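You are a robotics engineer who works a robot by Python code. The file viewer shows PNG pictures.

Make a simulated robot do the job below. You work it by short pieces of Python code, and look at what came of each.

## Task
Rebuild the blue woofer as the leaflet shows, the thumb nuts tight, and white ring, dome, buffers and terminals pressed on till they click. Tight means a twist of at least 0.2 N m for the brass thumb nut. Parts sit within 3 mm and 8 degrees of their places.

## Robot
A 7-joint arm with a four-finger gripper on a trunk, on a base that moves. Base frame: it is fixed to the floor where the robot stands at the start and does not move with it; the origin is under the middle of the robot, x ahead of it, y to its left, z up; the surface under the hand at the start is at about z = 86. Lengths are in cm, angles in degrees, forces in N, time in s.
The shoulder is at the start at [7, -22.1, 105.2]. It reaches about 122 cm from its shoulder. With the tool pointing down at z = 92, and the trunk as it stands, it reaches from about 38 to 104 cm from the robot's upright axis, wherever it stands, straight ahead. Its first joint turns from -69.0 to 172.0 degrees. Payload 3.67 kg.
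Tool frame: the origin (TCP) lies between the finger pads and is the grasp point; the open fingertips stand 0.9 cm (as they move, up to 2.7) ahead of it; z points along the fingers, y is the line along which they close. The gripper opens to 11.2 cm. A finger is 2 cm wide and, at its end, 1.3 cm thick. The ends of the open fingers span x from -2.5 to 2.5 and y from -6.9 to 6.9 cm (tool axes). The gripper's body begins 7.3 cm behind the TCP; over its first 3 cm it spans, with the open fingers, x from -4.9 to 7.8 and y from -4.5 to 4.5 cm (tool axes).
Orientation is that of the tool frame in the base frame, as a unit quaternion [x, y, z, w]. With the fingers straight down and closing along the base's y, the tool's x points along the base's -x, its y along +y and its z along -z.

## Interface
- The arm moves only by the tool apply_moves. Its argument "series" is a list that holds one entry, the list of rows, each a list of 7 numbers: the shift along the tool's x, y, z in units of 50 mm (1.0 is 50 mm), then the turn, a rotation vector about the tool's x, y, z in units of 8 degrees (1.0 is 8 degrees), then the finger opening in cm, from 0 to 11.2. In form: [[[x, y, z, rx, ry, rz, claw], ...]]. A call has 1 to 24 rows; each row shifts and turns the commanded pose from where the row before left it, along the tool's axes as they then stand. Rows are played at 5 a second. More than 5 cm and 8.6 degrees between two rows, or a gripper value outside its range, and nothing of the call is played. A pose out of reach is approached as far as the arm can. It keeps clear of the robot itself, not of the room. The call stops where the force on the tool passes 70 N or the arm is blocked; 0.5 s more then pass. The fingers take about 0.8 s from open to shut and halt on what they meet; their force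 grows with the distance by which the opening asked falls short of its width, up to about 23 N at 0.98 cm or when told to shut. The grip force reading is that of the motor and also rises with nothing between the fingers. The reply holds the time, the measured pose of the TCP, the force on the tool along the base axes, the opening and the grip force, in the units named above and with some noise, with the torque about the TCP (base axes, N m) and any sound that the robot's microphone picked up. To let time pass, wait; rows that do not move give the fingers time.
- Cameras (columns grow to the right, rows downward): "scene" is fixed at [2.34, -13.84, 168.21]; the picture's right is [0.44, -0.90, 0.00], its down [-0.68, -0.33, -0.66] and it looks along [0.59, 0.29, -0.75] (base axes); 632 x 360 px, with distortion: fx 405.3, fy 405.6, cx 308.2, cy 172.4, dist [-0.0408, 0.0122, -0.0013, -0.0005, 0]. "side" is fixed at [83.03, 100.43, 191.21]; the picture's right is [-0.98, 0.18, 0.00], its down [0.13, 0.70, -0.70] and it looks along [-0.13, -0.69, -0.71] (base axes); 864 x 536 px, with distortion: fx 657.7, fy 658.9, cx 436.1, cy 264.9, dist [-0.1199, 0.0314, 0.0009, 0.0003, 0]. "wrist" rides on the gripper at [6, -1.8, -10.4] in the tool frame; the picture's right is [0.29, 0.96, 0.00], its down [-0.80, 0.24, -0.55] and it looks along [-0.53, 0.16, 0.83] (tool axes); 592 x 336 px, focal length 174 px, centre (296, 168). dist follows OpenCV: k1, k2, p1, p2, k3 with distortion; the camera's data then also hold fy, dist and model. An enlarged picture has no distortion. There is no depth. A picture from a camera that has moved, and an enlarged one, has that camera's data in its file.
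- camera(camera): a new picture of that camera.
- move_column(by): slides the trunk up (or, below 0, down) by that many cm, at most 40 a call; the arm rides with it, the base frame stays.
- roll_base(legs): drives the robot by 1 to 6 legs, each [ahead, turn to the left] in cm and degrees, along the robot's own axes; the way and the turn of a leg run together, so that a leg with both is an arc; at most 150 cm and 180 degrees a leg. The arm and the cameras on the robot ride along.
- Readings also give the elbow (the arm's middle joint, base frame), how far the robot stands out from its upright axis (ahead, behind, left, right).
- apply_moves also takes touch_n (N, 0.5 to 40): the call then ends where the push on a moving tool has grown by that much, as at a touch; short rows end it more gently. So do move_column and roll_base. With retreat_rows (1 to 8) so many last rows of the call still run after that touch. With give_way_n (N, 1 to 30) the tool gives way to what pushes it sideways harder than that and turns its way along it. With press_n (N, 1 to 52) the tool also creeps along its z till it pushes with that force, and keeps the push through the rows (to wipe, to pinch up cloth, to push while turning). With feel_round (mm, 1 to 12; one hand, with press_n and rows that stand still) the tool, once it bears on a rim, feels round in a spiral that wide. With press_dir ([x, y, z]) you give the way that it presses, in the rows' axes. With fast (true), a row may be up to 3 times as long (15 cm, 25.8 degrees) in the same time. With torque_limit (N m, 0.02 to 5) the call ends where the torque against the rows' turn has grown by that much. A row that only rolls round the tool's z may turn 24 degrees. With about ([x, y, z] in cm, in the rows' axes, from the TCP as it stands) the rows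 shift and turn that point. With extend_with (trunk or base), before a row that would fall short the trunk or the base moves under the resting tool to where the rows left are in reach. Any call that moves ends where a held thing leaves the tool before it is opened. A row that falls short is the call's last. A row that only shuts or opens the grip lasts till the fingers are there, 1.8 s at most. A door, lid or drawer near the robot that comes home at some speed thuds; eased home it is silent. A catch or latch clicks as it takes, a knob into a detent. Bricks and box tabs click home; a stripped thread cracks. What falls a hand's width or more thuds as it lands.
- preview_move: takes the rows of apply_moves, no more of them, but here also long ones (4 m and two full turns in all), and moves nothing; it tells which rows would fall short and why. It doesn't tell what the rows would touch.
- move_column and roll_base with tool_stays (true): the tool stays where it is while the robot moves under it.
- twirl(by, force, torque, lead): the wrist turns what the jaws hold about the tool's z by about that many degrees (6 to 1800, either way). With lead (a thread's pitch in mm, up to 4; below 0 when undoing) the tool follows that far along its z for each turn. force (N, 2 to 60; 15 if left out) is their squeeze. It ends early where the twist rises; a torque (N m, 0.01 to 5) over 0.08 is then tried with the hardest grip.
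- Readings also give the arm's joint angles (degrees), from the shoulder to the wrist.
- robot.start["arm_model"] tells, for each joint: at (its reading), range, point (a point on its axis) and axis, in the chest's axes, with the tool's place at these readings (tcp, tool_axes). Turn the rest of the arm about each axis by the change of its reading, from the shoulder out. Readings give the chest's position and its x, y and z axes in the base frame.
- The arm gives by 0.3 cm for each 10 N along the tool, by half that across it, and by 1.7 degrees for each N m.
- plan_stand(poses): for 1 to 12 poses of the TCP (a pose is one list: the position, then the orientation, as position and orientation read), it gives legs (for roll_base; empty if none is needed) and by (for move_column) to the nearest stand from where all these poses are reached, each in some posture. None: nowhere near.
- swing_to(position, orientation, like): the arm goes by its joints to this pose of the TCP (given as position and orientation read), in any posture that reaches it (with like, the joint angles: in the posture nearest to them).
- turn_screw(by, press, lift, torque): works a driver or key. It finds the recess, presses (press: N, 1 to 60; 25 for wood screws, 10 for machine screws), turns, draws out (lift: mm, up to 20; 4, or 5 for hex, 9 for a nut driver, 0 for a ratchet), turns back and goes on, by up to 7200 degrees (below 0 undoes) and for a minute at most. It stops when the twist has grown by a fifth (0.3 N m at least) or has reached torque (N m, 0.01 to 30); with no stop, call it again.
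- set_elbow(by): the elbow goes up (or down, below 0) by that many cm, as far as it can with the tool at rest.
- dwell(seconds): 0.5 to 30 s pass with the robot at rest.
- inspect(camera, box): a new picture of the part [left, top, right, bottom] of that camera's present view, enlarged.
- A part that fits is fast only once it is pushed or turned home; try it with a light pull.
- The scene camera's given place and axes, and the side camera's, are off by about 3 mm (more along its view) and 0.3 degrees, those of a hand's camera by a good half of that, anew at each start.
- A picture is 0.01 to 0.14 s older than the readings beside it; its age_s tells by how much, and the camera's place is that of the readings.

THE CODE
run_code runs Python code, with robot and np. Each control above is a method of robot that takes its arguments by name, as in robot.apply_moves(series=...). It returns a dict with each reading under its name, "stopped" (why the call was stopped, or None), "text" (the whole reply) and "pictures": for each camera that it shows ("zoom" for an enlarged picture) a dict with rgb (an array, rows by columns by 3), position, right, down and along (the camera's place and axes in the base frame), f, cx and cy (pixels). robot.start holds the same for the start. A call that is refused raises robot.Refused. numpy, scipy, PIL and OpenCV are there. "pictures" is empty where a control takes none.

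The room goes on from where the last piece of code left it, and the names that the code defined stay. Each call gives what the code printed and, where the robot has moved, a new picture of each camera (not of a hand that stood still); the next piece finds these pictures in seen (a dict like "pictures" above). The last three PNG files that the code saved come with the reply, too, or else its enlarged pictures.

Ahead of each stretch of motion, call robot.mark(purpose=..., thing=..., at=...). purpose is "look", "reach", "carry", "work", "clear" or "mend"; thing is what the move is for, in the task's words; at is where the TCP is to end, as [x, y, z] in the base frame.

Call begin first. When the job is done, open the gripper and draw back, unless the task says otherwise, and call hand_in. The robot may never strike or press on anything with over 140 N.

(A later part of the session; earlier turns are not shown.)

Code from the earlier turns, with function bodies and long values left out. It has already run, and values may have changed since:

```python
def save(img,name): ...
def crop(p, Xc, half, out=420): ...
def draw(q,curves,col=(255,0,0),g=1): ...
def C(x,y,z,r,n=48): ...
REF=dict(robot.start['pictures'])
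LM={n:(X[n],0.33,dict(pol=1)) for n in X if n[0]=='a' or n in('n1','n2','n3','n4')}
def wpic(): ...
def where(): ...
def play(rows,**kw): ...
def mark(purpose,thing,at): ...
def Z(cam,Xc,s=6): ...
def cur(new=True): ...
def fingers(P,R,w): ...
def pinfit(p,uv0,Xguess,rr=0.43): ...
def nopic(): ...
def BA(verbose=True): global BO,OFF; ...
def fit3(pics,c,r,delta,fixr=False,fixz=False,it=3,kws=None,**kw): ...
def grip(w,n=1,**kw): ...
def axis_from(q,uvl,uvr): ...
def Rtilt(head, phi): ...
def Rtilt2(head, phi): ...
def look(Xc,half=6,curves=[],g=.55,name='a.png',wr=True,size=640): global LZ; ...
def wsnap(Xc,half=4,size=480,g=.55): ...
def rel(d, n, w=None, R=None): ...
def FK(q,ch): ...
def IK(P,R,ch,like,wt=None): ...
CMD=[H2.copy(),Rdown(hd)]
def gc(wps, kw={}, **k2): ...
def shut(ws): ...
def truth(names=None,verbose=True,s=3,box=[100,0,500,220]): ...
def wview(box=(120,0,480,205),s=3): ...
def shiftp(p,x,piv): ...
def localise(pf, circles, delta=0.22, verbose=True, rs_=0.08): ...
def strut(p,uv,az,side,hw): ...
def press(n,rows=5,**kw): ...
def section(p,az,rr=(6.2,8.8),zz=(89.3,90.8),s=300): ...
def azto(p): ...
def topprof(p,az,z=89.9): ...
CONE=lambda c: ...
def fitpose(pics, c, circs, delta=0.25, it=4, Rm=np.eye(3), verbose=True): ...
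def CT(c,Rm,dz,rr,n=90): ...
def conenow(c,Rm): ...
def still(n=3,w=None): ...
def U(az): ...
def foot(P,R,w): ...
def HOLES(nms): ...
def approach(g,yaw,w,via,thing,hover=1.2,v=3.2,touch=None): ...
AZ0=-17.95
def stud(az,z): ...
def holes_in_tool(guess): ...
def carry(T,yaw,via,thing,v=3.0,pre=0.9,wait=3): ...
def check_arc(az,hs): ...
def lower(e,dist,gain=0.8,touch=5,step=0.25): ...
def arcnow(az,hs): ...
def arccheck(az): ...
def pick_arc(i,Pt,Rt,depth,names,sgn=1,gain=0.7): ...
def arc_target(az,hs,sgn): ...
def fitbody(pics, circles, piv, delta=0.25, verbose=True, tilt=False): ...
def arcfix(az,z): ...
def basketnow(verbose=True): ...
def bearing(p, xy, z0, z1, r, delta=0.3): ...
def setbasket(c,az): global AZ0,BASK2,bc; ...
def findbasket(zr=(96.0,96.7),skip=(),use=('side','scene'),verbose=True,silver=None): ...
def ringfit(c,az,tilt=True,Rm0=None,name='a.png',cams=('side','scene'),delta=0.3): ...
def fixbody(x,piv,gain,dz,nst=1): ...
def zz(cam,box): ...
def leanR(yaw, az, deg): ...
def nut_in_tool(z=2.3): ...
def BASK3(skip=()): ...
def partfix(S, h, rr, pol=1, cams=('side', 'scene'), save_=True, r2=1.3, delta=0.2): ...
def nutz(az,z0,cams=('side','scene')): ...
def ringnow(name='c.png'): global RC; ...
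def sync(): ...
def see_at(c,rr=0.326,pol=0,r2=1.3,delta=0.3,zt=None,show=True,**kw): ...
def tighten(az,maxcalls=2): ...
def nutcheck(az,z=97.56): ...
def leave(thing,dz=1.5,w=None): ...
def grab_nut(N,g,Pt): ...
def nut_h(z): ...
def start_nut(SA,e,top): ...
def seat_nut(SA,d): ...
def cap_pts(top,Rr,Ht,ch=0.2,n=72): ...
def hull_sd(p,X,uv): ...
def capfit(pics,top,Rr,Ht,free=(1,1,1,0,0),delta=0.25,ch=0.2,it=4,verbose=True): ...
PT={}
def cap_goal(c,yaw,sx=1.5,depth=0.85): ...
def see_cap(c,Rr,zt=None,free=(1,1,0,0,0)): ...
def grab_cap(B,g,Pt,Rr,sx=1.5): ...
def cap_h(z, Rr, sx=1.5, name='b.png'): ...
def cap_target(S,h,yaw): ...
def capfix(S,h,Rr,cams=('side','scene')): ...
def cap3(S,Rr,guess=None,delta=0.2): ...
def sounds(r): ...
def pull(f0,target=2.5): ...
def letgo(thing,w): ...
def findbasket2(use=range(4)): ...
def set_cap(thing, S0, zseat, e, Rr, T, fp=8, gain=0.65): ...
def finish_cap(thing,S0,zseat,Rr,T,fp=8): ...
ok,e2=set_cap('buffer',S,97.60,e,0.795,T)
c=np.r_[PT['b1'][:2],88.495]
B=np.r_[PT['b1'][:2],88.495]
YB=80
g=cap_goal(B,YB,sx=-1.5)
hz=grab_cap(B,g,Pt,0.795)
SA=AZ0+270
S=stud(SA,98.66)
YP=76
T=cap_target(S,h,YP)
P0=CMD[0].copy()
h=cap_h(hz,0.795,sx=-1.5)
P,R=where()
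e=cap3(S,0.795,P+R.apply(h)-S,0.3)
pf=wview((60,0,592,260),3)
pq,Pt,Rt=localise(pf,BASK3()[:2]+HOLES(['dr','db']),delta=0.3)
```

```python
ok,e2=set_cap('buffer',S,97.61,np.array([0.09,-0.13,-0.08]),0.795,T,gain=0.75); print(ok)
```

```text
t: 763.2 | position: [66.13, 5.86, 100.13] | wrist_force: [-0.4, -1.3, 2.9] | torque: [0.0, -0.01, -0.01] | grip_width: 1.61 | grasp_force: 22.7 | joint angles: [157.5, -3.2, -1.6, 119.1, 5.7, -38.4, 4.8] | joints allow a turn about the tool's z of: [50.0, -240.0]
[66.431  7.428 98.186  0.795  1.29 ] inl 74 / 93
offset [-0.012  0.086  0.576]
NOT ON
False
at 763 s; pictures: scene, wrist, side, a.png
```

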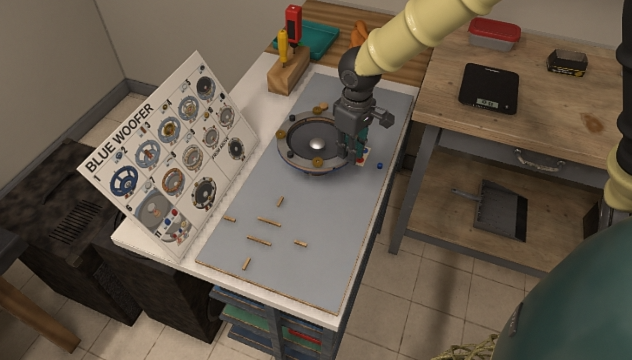

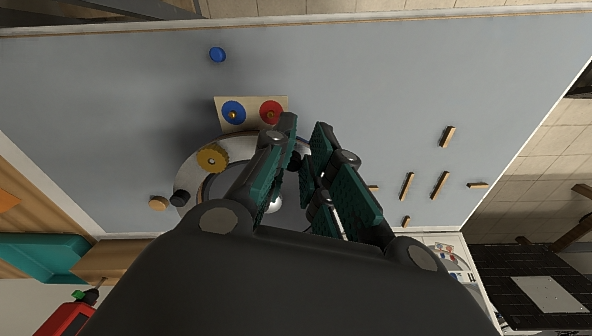

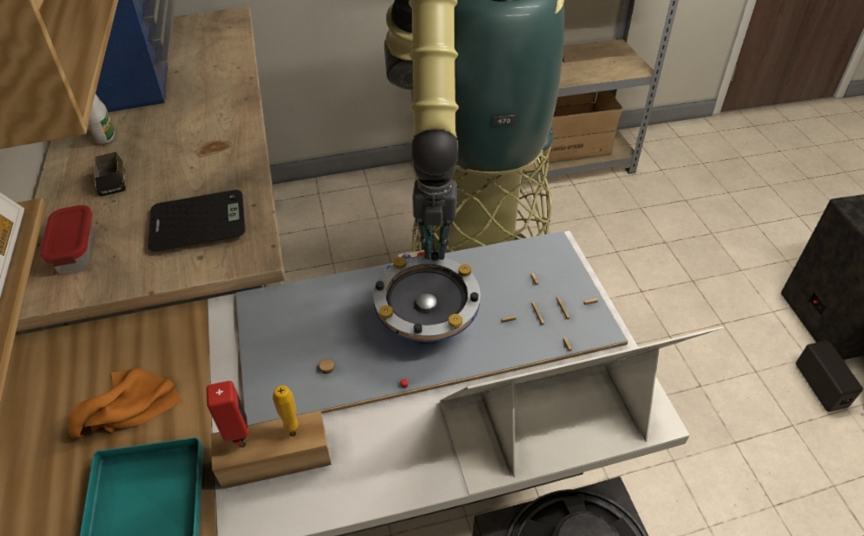

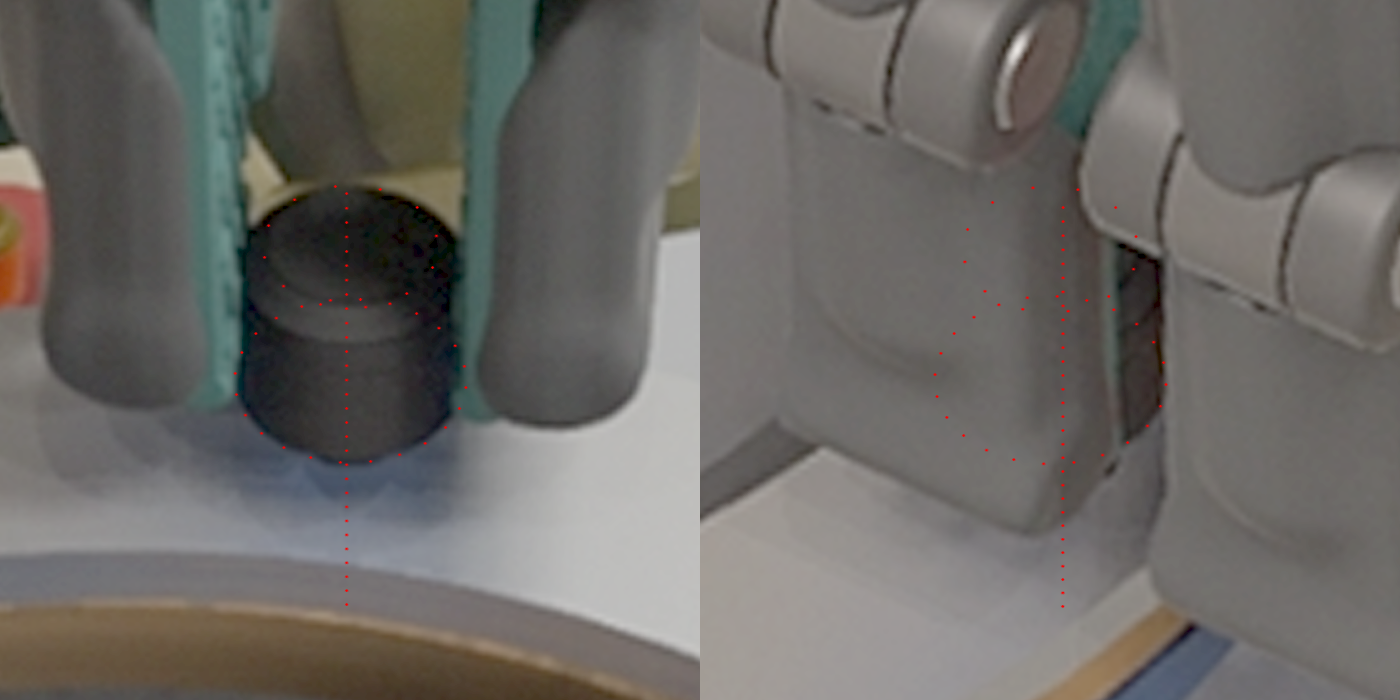

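```python
r=play(rel([0.0,-0.07,0.06],1,R=CMD[1])+rel([0,0,-0.25],2,R=CMD[1]),touch_n=4)
e2=cap3(np.r_[S[:2],97.61],0.795,[0,0,0.576+r['position'][2]-100.13],0.22)
if e2[2]<0.45 and np.linalg.norm(e2[:2])<0.1: ok,e2=finish_cap('buffer',S,97.61,0.795,T); print(ok)
```

```text
t: 764.2 | position: [66.08, 5.9, 99.68] | wrist_force: [0.4, -0.6, 0.1] | torque: [-0.02, -0.05, -0.01] | grip_width: 1.61 | grasp_force: 23.5 | joint angles: [157.3, -3.2, -1.6, 119.3, 5.8, -37.9, 4.8] | joints allow a turn about the tool's z of: [50.0, -240.0]
[66.4    7.367 97.812  0.795  1.29 ] inl 68 / 90
offset [-0.043  0.025  0.202]
t: 765.4 | position: [66.11, 5.9, 99.5] | wrist_force: [1.2, -3.1, 6.8] | mean force: [0.26, -2.32, 5.85] | torque: [0.01, -0.08, -0.03] | grip_width: 1.61 | grasp_force: 22.6 | joint angles: [157.0, -3.2, -1.6, 119.4, 5.8, -37.5, 4.8] | joints allow a turn about the tool's z of: [50.0, -240.0] | heard: snap
['heard: snap']
[66.443  7.35  97.616  0.795  1.29 ] inl 74 / 91
offset [0.    0.009 0.006]
t: 766.7 | position: [66.1, 5.92, 99.52] | wrist_force: [2.3, -0.9, -2.2] | mean force: [2.54, -1.84, -2.17] | torque: [-0.02, -0.02, -0.07] | grip_width: 1.61 | grasp_force: 22.8 | joint angles: [157.0, -3.2, -1.6, 119.2, 5.8, -38.0, 4.9] | joints allow a turn about the tool's z of: [50.0, -240.0]
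pull [2.54, -1.84, -2.17] []
[66.441  7.388 97.651  0.795  1.29 ] inl 67 / 88
offset [-0.002  0.046  0.041]
True
at 767 s; pictures: scene, wrist, side, a.png
```

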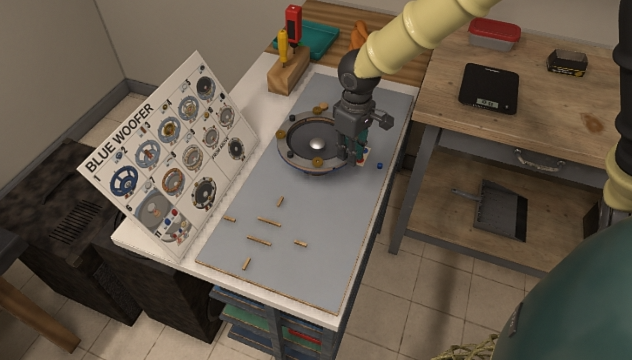

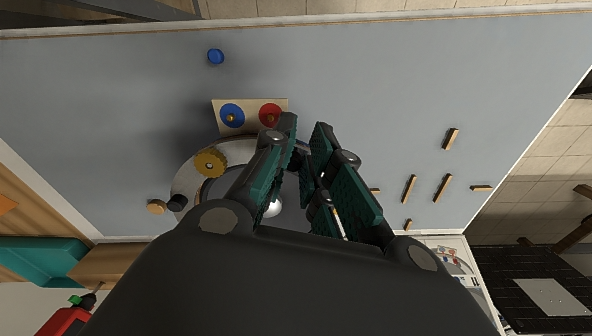

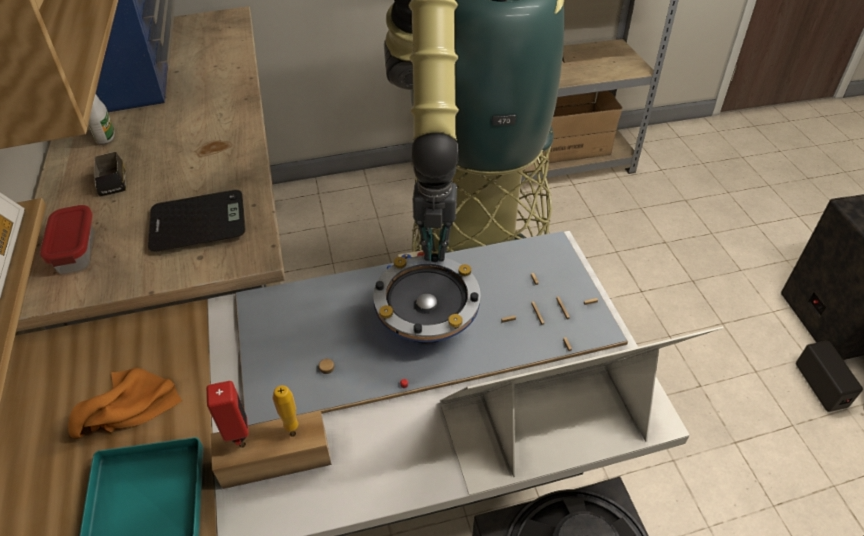

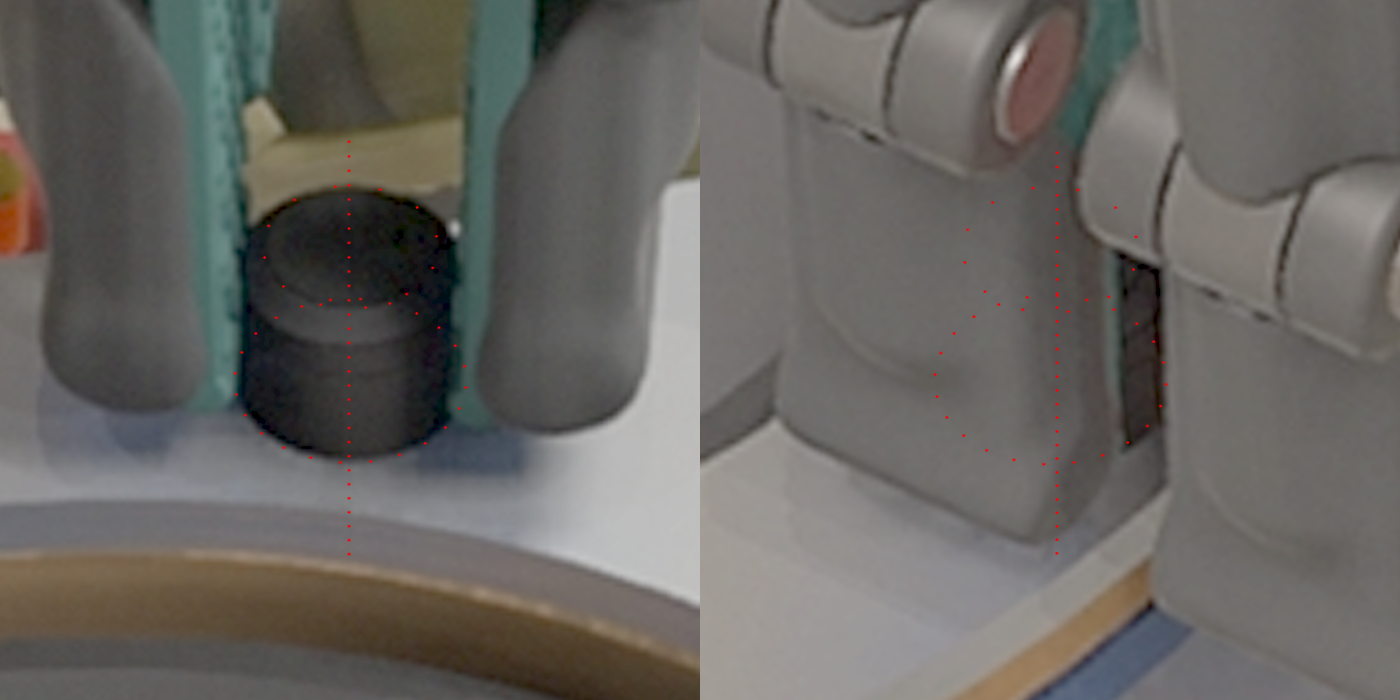

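```python
P0=letgo('buffer',2.5)
B=np.r_[PT['tb'][:2],88.495]; YB=99; g=cap_goal(B,YB,sx=-1.5)
mark('reach','blue terminal',g)
gc([(P0+[0.3,-0.5,2.6],None,2.4),(np.r_[g[:2]+[-1.0,0.5],101.0],YB-3,2.3),(g+[0,0,5.5],YB,2.3),(g+[0,0,1.2],None,2.3)],v=3.0,blend=2.0)
play(still(2))
Pt,Rt=see_cap(B,0.692)
findbasket2(); x=ringnow()
e=cap3(stud(AZ0+270,97.61),0.795)
e=cap3(stud(AZ0,97.61),0.795)
ims=[]
for n in('dr','db'):
    c=LM[n][0]; ps=[Z('side',c),Z('scene',c)]
    o=fit3(ps,c,1.1,0.15,n=48,pol=0,fixr=True); print(n,c,o)
    for p in ps: print(bearing(p,o[0][:2],94.95,95.25,0.3,0.15))
    ims+=[draw(crop(p,c+[0,0,.3],1.6,480),[C(*o[0][:3],1.1,24),C(*o[0][:2],95.45,.2,10),C(*o[0][:3],.3,12)],g=.7) for p in ps]
save(np.hstack(ims),'a.png')
```

```text
t: 767.4 | position: [65.94, 5.99, 99.59] | wrist_force: [0.6, 0.0, -0.1] | mean force: [0.89, -0.57, -0.46] | torque: [0.0, 0.04, 0.0] | grip_width: 2.5 | grasp_force: 0.0 | joint angles: [157.0, -3.2, -1.6, 119.1, 5.8, -38.2, 4.9] | joints allow a turn about the tool's z of: [50.0, -240.0]
t: 768.1 | position: [66.03, 5.82, 100.98] | wrist_force: [0.4, 0.5, 1.4] | torque: [0.0, 0.01, 0.0] | grip_width: 2.5 | grasp_force: 0.1 | joint angles: [158.3, -3.2, -1.7, 118.9, 5.7, -39.6, 4.9] | joints allow a turn about the tool's z of: [50.0, -240.0]
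t: 770.2 | position: [75.2, -1.59, 91.67] | wrist_force: [0.8, 0.1, -0.1] | torque: [0.02, 0.0, 0.02] | grip_width: 2.29 | grasp_force: 0.0 | joint angles: [154.4, 8.5, -7.5, 128.5, -9.7, -25.5, -14.7] | joints allow a turn about the tool's z of: [120.0, -210.0]
t: 770.7 | position: [75.18, -1.57, 91.72] | wrist_force: [1.7, -0.2, 0.2] | mean force: [-0.23, 0.12, 0.53] | torque: [-0.01, -0.02, -0.02] | grip_width: 2.29 | grasp_force: 0.1 | joint angles: [154.5, 8.5, -7.5, 128.5, -9.7, -25.4, -14.7] | joints allow a turn about the tool's z of: [120.0, -210.0]
[75.119 -0.104 88.584  0.692  1.29 ] inl 56 / 65
true TCP [75.028 -1.504 91.644] CMD [75.273 -1.425 91.48 ] in tool [-1.545 -0.256  3.147] free z [-1.603 -0.242  3.257]
basket [69.548 16.078] az -19.65 n 16 max 0.013
body shift [-0.003  0.003  0.008] turn [ 0.     0.052 -0.   ] inliers 361 / 389
ring [69.497 16.013 96.28 ]
[66.434  7.343 97.617  0.795  1.29 ] inl 130 / 136
offset [ 0.003 -0.005  0.007]
[78.286 12.959 97.607  0.795  1.29 ] inl 140 / 140
offset [ 0.008 -0.001 -0.003]
dr [68.452  4.045 94.802] (array([68.463,  4.044, 94.803,  1.1  ]), 0.004, 78)
(array([-0.989,  0.148]), np.float64(0.011716828536624008), np.float64(0.5412622914936189), np.float32(3.788549))
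(array([ 0.261, -0.965]), np.float64(5.679738424327341e-05), np.float64(0.5915409306536012), np.float32(2.763341))
db [71.839  4.212 94.801] (array([71.842,  4.213, 94.811,  1.1  ]), 0.004, 72)
(array([-0.994,  0.114]), np.float64(-0.008065543010393694), np.float64(0.5820345067937521), np.float32(9.474481))
(array([ 0.252, -0.968]), np.float64(-0.003243972873853279), np.float64(0.5684779870651082), np.float32(6.0041447))
at 771 s; pictures: scene, wrist, side, b.png, a.png
```

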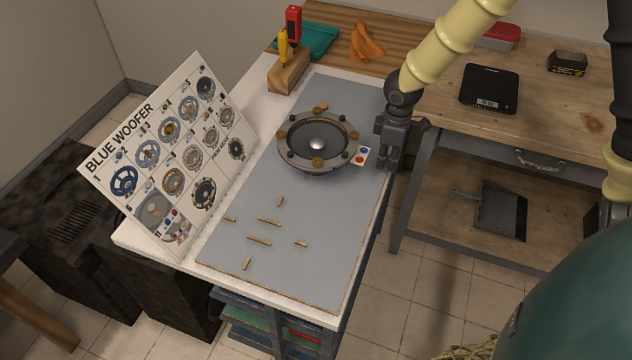

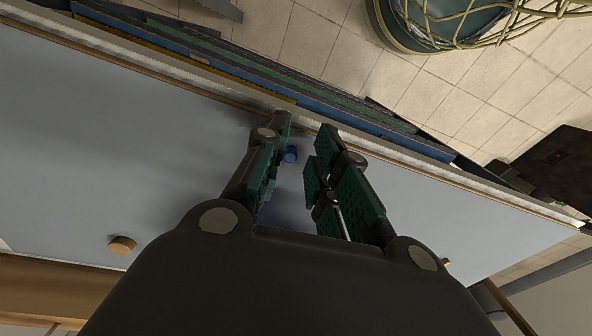

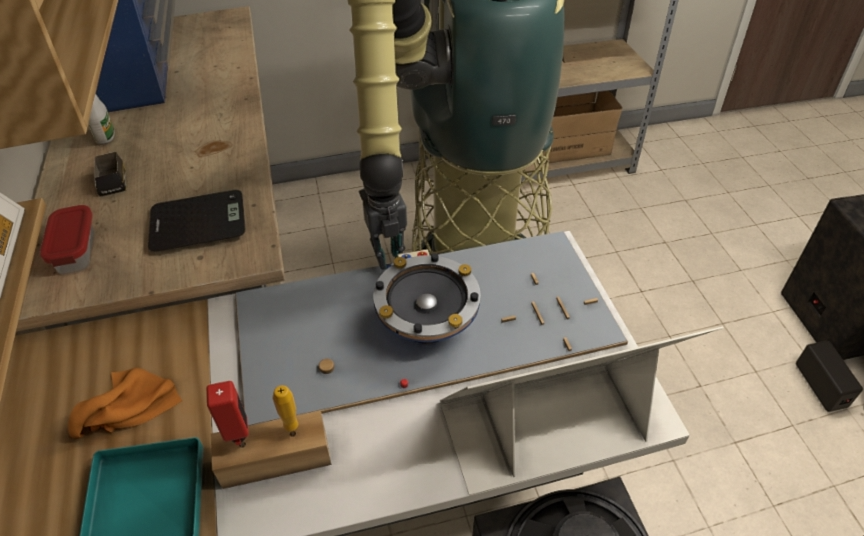

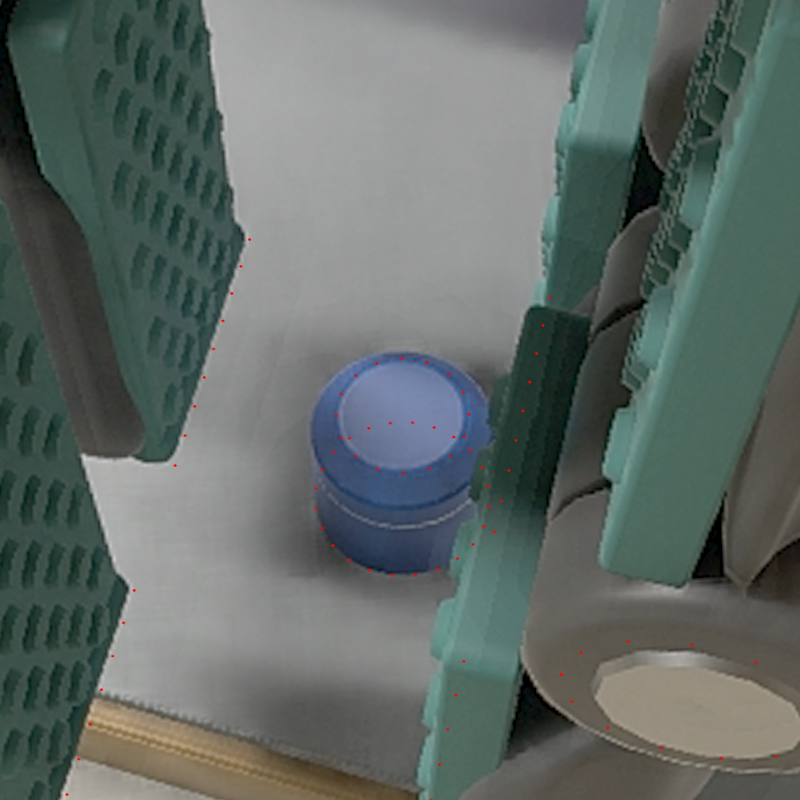

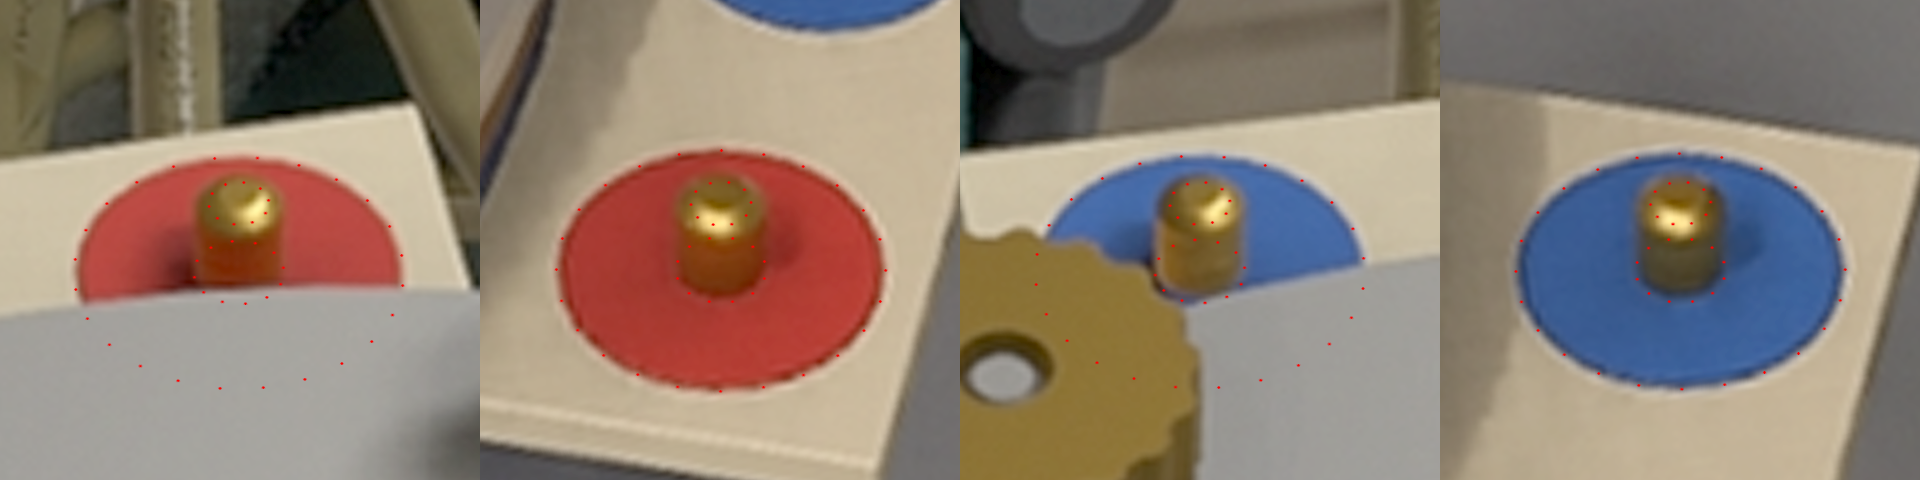

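```python
hz=grab_cap(B,g,Pt,0.692)
def cap_h2(z,Rr,sx=-1.5,fixy=True):
    P,R=cur(); c=P+R.apply([sx,0.0,z]); p=Z('wrist',c,5)
    o=capfit([p],c,Rr,1.29,free=(1,1,0,0,0),delta=0.2); h=R.inv().apply(o[:3]-P); print('cap in tool',h)
    c=o[:3]; save(draw(crop(p,c,2,700),[C(*c,Rr-.2,16),C(*(c-[0,0,.2]),Rr,24),C(*(c-[0,0,1.29]),Rr,24)],g=.55),'b.png'); return h
h=cap_h2(hz,0.692); assert abs(h[0]+1.5)<0.25; h[1]=0.0
PB=np.array([71.842,4.213]); S=np.r_[PB,97.22]; YP=97; T=cap_target(S,h,YP); P0=CMD[0].copy()
r=carry(T,YP,[(P0+[0,-0.1,3],None,None),(np.r_[P0[:2]+[-0.2,0.0],99.8],None,None),(np.r_[T[:2]+[0.3,-0.7],100.9],YP,None)],'blue terminal',v=2.6,pre=0.8)
def termfix(S,Rr,hz,discs=('dr','db')):
    h=cap_h2(hz,Rr); wpic(); pf=wview((60,0,592,260),3)
    pq,Pt,Rt=localise(pf,BASK3()[:2]+HOLES(list(discs)),delta=0.3); c=Pt+Rt.apply(h); print('by wrist',c-S)
    ps=Z('side',c); o=capfit([ps],c,Rr,1.29,free=(1,1,0,0,0),delta=0.25); print('by side at that height',o[:3]-S)
    o=capfit([ps,pq],(c+o[:3])/2,Rr,1.29,free=(1,1,1,0,0),delta=0.15); c=o[:3]; print('joint',c-S)
    ax=np.array([[S[0],S[1],z] for z in np.linspace(94.8,98,30)]); cv=[C(*c,Rr-.2,12),C(*(c-[0,0,1.29]),Rr,24),ax]
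    Pj=c-Rt.apply(h)
    save(np.hstack([draw(crop(p,c-[0,0,.8],hf,640),cv+(fingers(Pj,Rt,2*Rr) if i==1 else []),g=.55) for i,(p,hf) in enumerate(((ps,2.4),(Z('scene',c),4),(pq,4)))]),'a.png'); return c-S
e=termfix(S,0.692,hz)
```

```text
t: 772.2 | position: [75.36, -1.33, 90.23] | wrist_force: [0.0, -0.2, 0.2] | torque: [0.01, 0.0, 0.01] | grip_width: 2.29 | grasp_force: 0.1 | joint angles: [152.6, 8.7, -7.5, 128.2, -9.8, -23.8, -14.7] | joints allow a turn about the tool's z of: [130.0, -210.0]
[75.086 -0.07  88.449  0.692  1.29 ] inl 61 / 65
true TCP [75.249 -1.362 90.232] CMD [75.273 -1.425 90.28 ] in tool [-1.439 -0.012  1.734] free z [-1.385 -0.026  1.639]
t: 772.8 | position: [75.39, -1.47, 90.08] | wrist_force: [0.0, -0.1, 0.2] | torque: [-0.01, 0.0, 0.01] | grip_width: 1.84 | grasp_force: 0.1 | joint angles: [152.6, 8.8, -7.6, 128.3, -9.9, -23.8, -14.8] | joints allow a turn about the tool's z of: [130.0, -210.0]
t: 774.0 | position: [75.39, -1.48, 90.07] | wrist_force: [-0.5, 0.1, -0.4] | mean force: [0.09, 0.14, 0.07] | torque: [0.01, 0.01, 0.0] | grip_width: 1.4 | grasp_force: 13.8 | joint angles: [152.6, 8.8, -7.6, 128.3, -9.9, -23.8, -14.9] | joints allow a turn about the tool's z of: [130.0, -210.0]
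[75.037  0.161 88.408  0.692  1.29 ] inl 46 / 55
cap in tool [-1.616  0.023  1.737]
t: 776.1 | position: [72.02, 2.69, 99.8] | wrist_force: [-0.6, 0.6, 0.5] | torque: [0.02, 0.03, 0.02] | grip_width: 1.4 | grasp_force: 14.0 | joint angles: [159.6, 5.5, -3.8, 122.5, -6.1, -36.9, -11.8] | joints allow a turn about the tool's z of: [90.0, -210.0]
t: 777.6 | position: [72.31, 2.72, 98.9] | wrist_force: [-0.5, -0.8, 0.9] | mean force: [-0.37, -0.1, -0.33] | torque: [-0.03, 0.02, -0.02] | grip_width: 1.4 | grasp_force: 14.0 | joint angles: [158.8, 5.6, -3.9, 122.6, -6.2, -36.0, -11.9] | joints allow a turn about the tool's z of: [90.0, -210.0]
[71.931  4.301 97.412  0.692  1.29 ] inl 35 / 60
cap in tool [-1.611  0.033  1.737]
true TCP [72.148  2.648 99.096] yaw 96.79 lean [-0.12 -0.03] corr [-0.01  -0.058 -0.053] [-0.032  0.012 -0.026] inliers 47 / 68
by wrist [0.079 0.029 0.139]
[71.837  4.278 97.359  0.692  1.29 ] inl 24 / 52
by side at that height [-0.005  0.065  0.139]
[71.961  4.241 97.34   0.692  1.29 ] inl 71 / 112
joint [0.119 0.028 0.12 ]
at 778 s; pictures: scene, wrist, side, b.png, a.png
```

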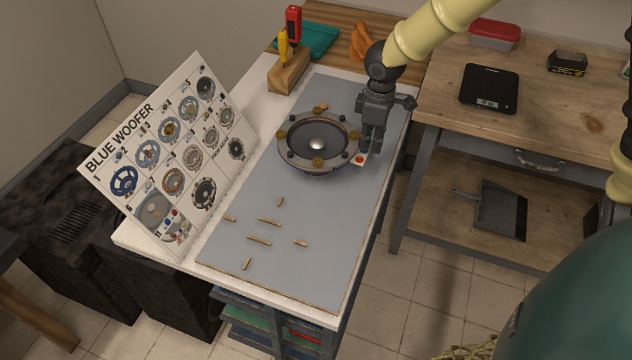

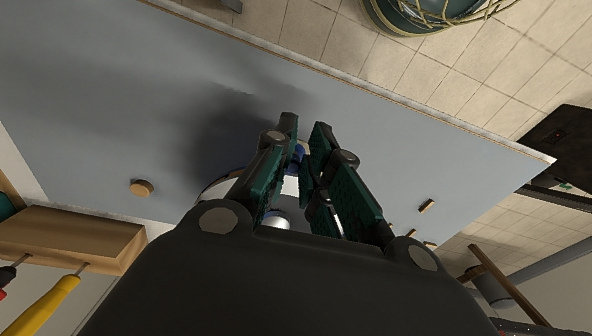

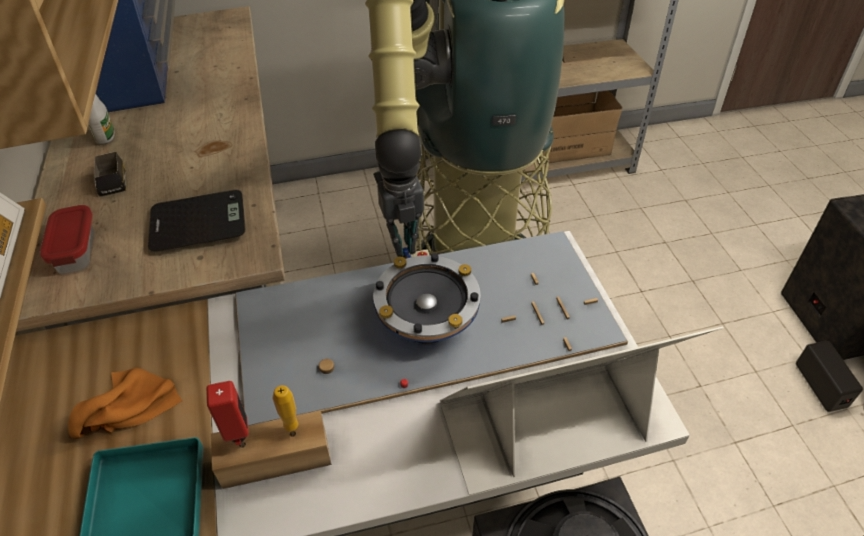

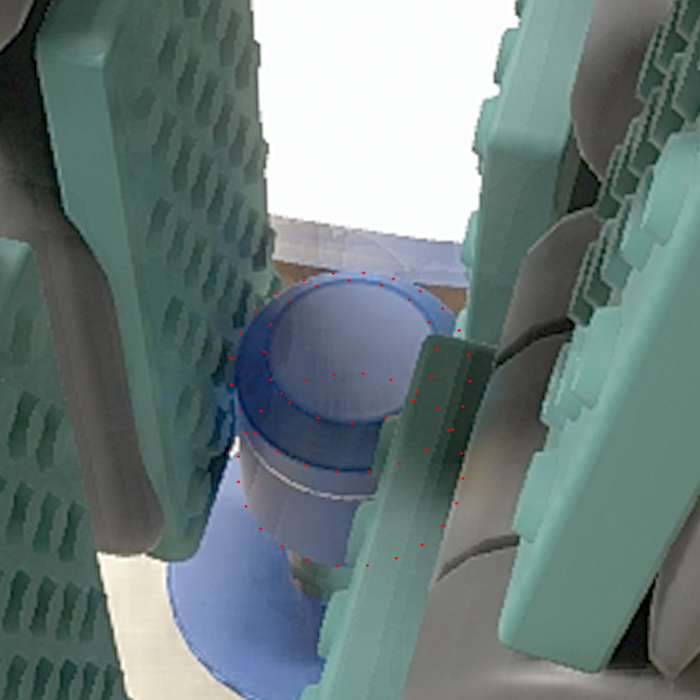

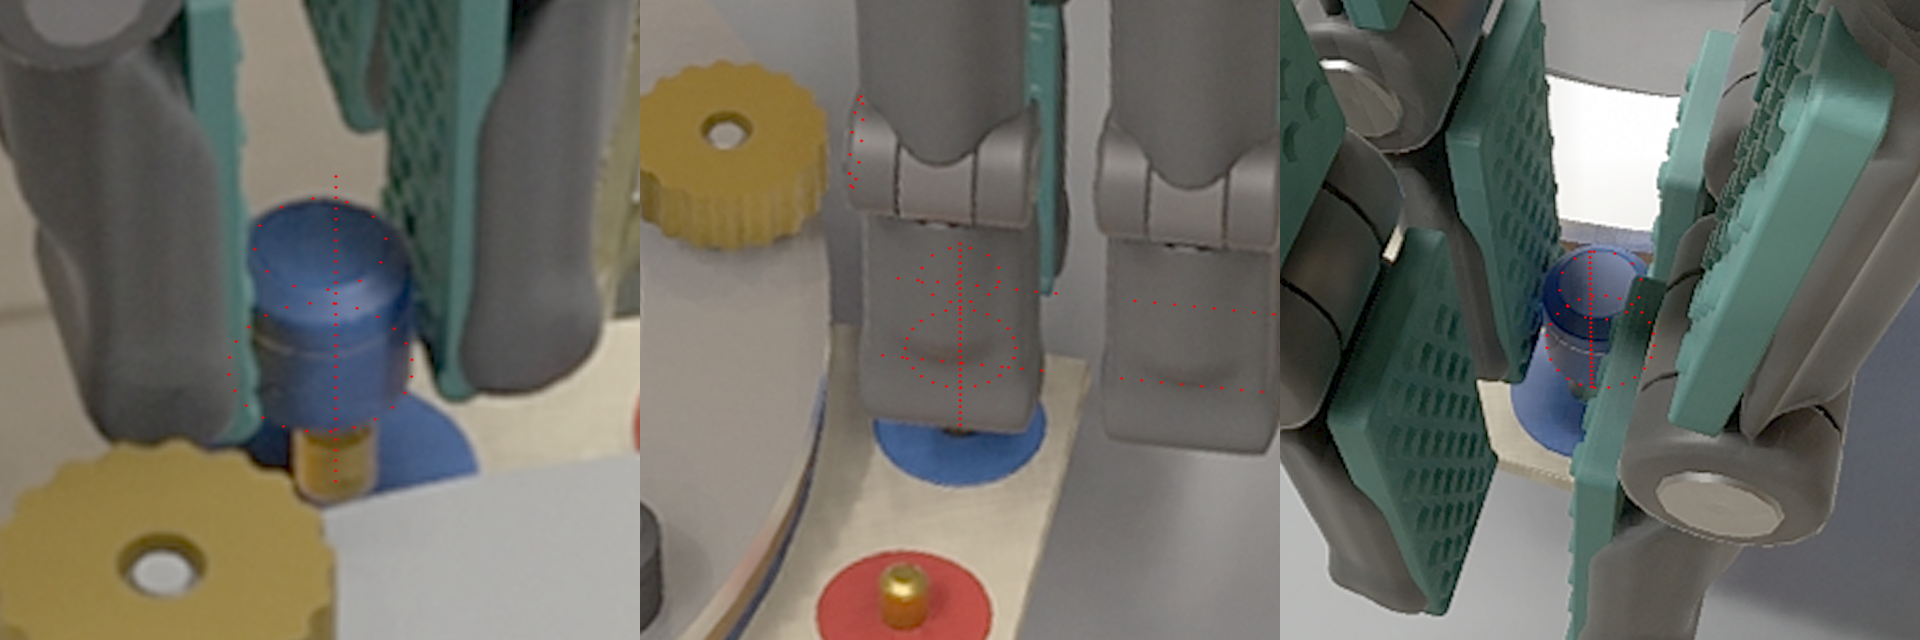

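```python
ZT=96.11
mark('carry','blue terminal',T-[0,0,1.11])
r=lower(np.array([0.10,0.05]),97.34-ZT-0.3,gain=0.6,touch=3,step=0.16)
e=termfix(np.r_[PB,ZT],0.692,hz)
```

```text
t: 779.4 | position: [72.06, 2.67, 97.87] | wrist_force: [-0.4, -1.2, 0.1] | torque: [-0.03, 0.01, -0.03] | grip_width: 1.4 | grasp_force: 13.8 | joint angles: [157.8, 5.6, -3.8, 122.9, -6.2, -34.7, -11.8] | joints allow a turn about the tool's z of: [90.0, -210.0]
[71.785  4.272 96.168  0.692  1.29 ] inl 42 / 57
cap in tool [-1.619  0.03   1.737]
true TCP [72.047  2.615 98.013] yaw 96.91 lean [-0.18  0.05] corr [ 0.033 -0.052  0.11 ] [ 0.015  0.047 -0.007] inliers 49 / 71
by wrist [-0.025  0.008  0.168]
[71.647  4.117 96.278  0.692  1.29 ] inl 24 / 40
by side at that height [-0.195 -0.096  0.168]
[71.784  4.299 96.312  0.692  1.29 ] inl 42 / 81
joint [-0.058  0.086  0.202]
at 779 s; pictures: scene, wrist, side, b.png, a.png
```

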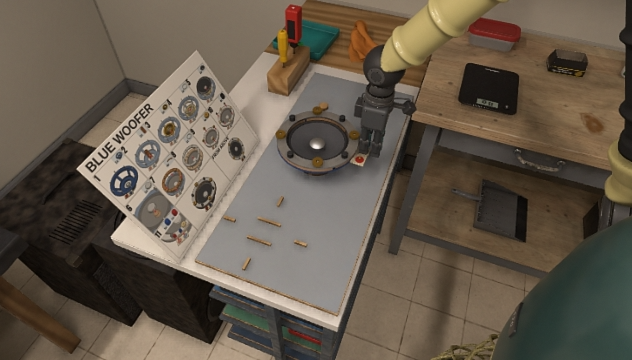

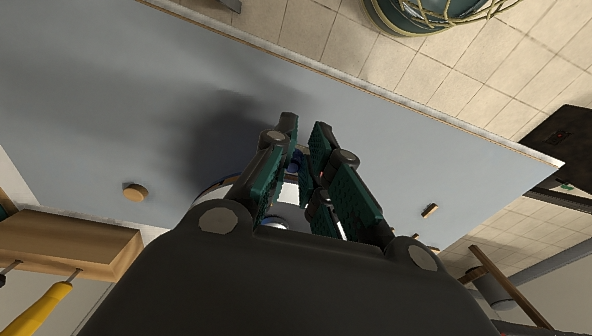

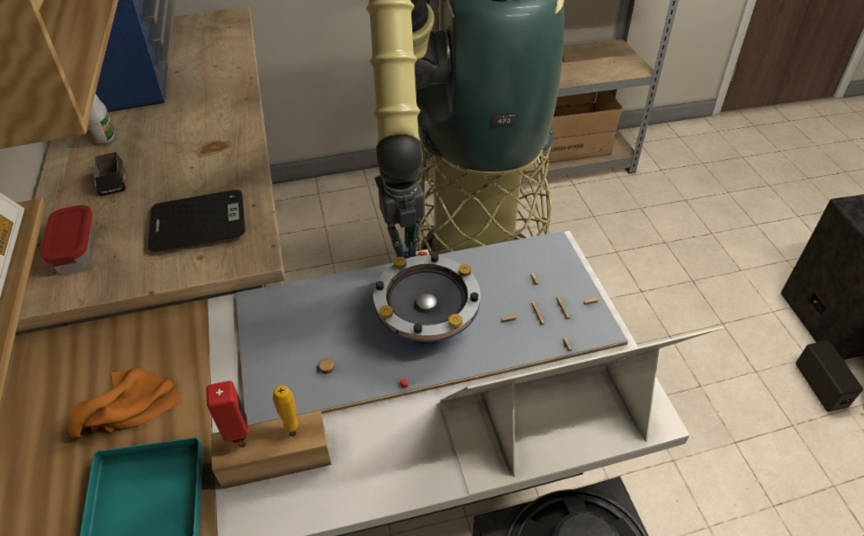

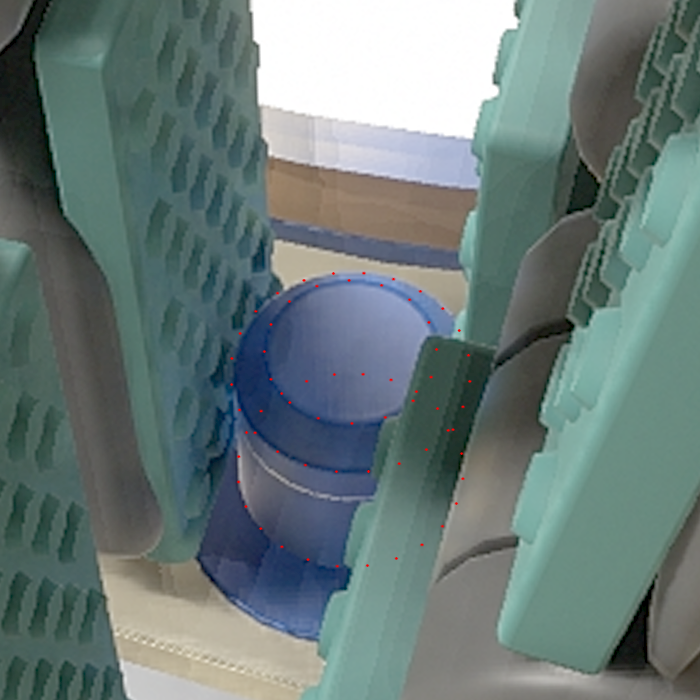

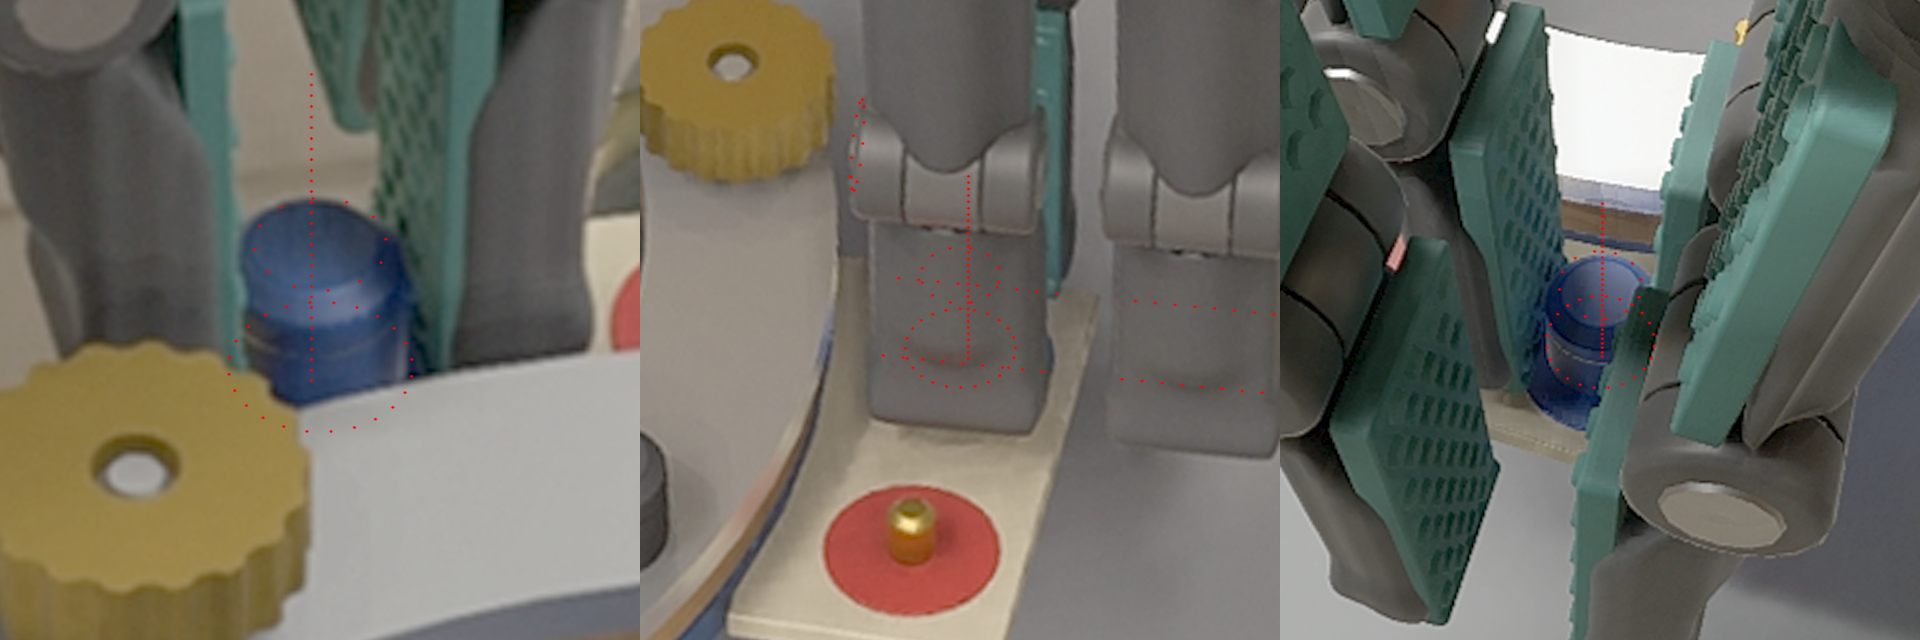

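```python
mark('work','blue terminal',T-[0,0,1.11])
r=press(6.5,5); s=sounds(r); print(s); f0=r['wrist_force'][2]
x=ringnow()
if any('snap' in k or 'click' in k for k in s):
    r=play(rel([0,0,((f0+6.5)/2+2.2)*0.047],3,R=CMD[1])+still(3)); print('pull',r['mean force'],sounds(r))
e=termfix(np.r_[PB,ZT],0.692,hz)
```

```text
t: 780.6 | position: [72.02, 2.75, 97.75] | wrist_force: [-0.1, -0.3, 5.0] | mean force: [0.54, -0.32, 4.48] | torque: [0.07, -0.03, -0.03] | grip_width: 1.4 | grasp_force: 13.9 | joint angles: [157.7, 5.6, -3.9, 123.1, -6.3, -34.3, -11.8] | joints allow a turn about the tool's z of: [90.0, -210.0] | heard: snap
['heard: snap']
body shift [ 0.001 -0.003  0.008] turn [0.019 0.06  0.   ] inliers 362 / 390
ring [69.498 16.01  96.28 ]
t: 781.9 | position: [72.0, 2.77, 97.77] | wrist_force: [2.3, -1.2, -3.7] | mean force: [2.49, -0.94, -3.76] | torque: [-0.1, -0.08, -0.01] | grip_width: 1.4 | grasp_force: 14.1 | joint angles: [157.7, 5.4, -3.8, 122.9, -6.2, -34.8, -11.6] | joints allow a turn about the tool's z of: [90.0, -210.0]
pull [2.49, -0.94, -3.76] []
[71.754  4.381 96.051  0.692  1.29 ] inl 37 / 57
cap in tool [-1.628  0.029  1.737]
true TCP [71.951  2.665 97.757] yaw 96.58 lean [-0.04 -0.31] corr [-0.021 -0.109 -0.036] [-0.103  0.046 -0.103] inliers 46 / 74
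by wrist [-0.108  0.056 -0.098]
[71.79   4.083 96.012  0.692  1.29 ] inl 28 / 41
by side at that height [-0.052 -0.13  -0.098]
[71.795  4.191 96.121  0.692  1.29 ] inl 61 / 95
joint [-0.047 -0.022  0.011]
at 782 s; pictures: scene, wrist, side, b.png, a.png
```

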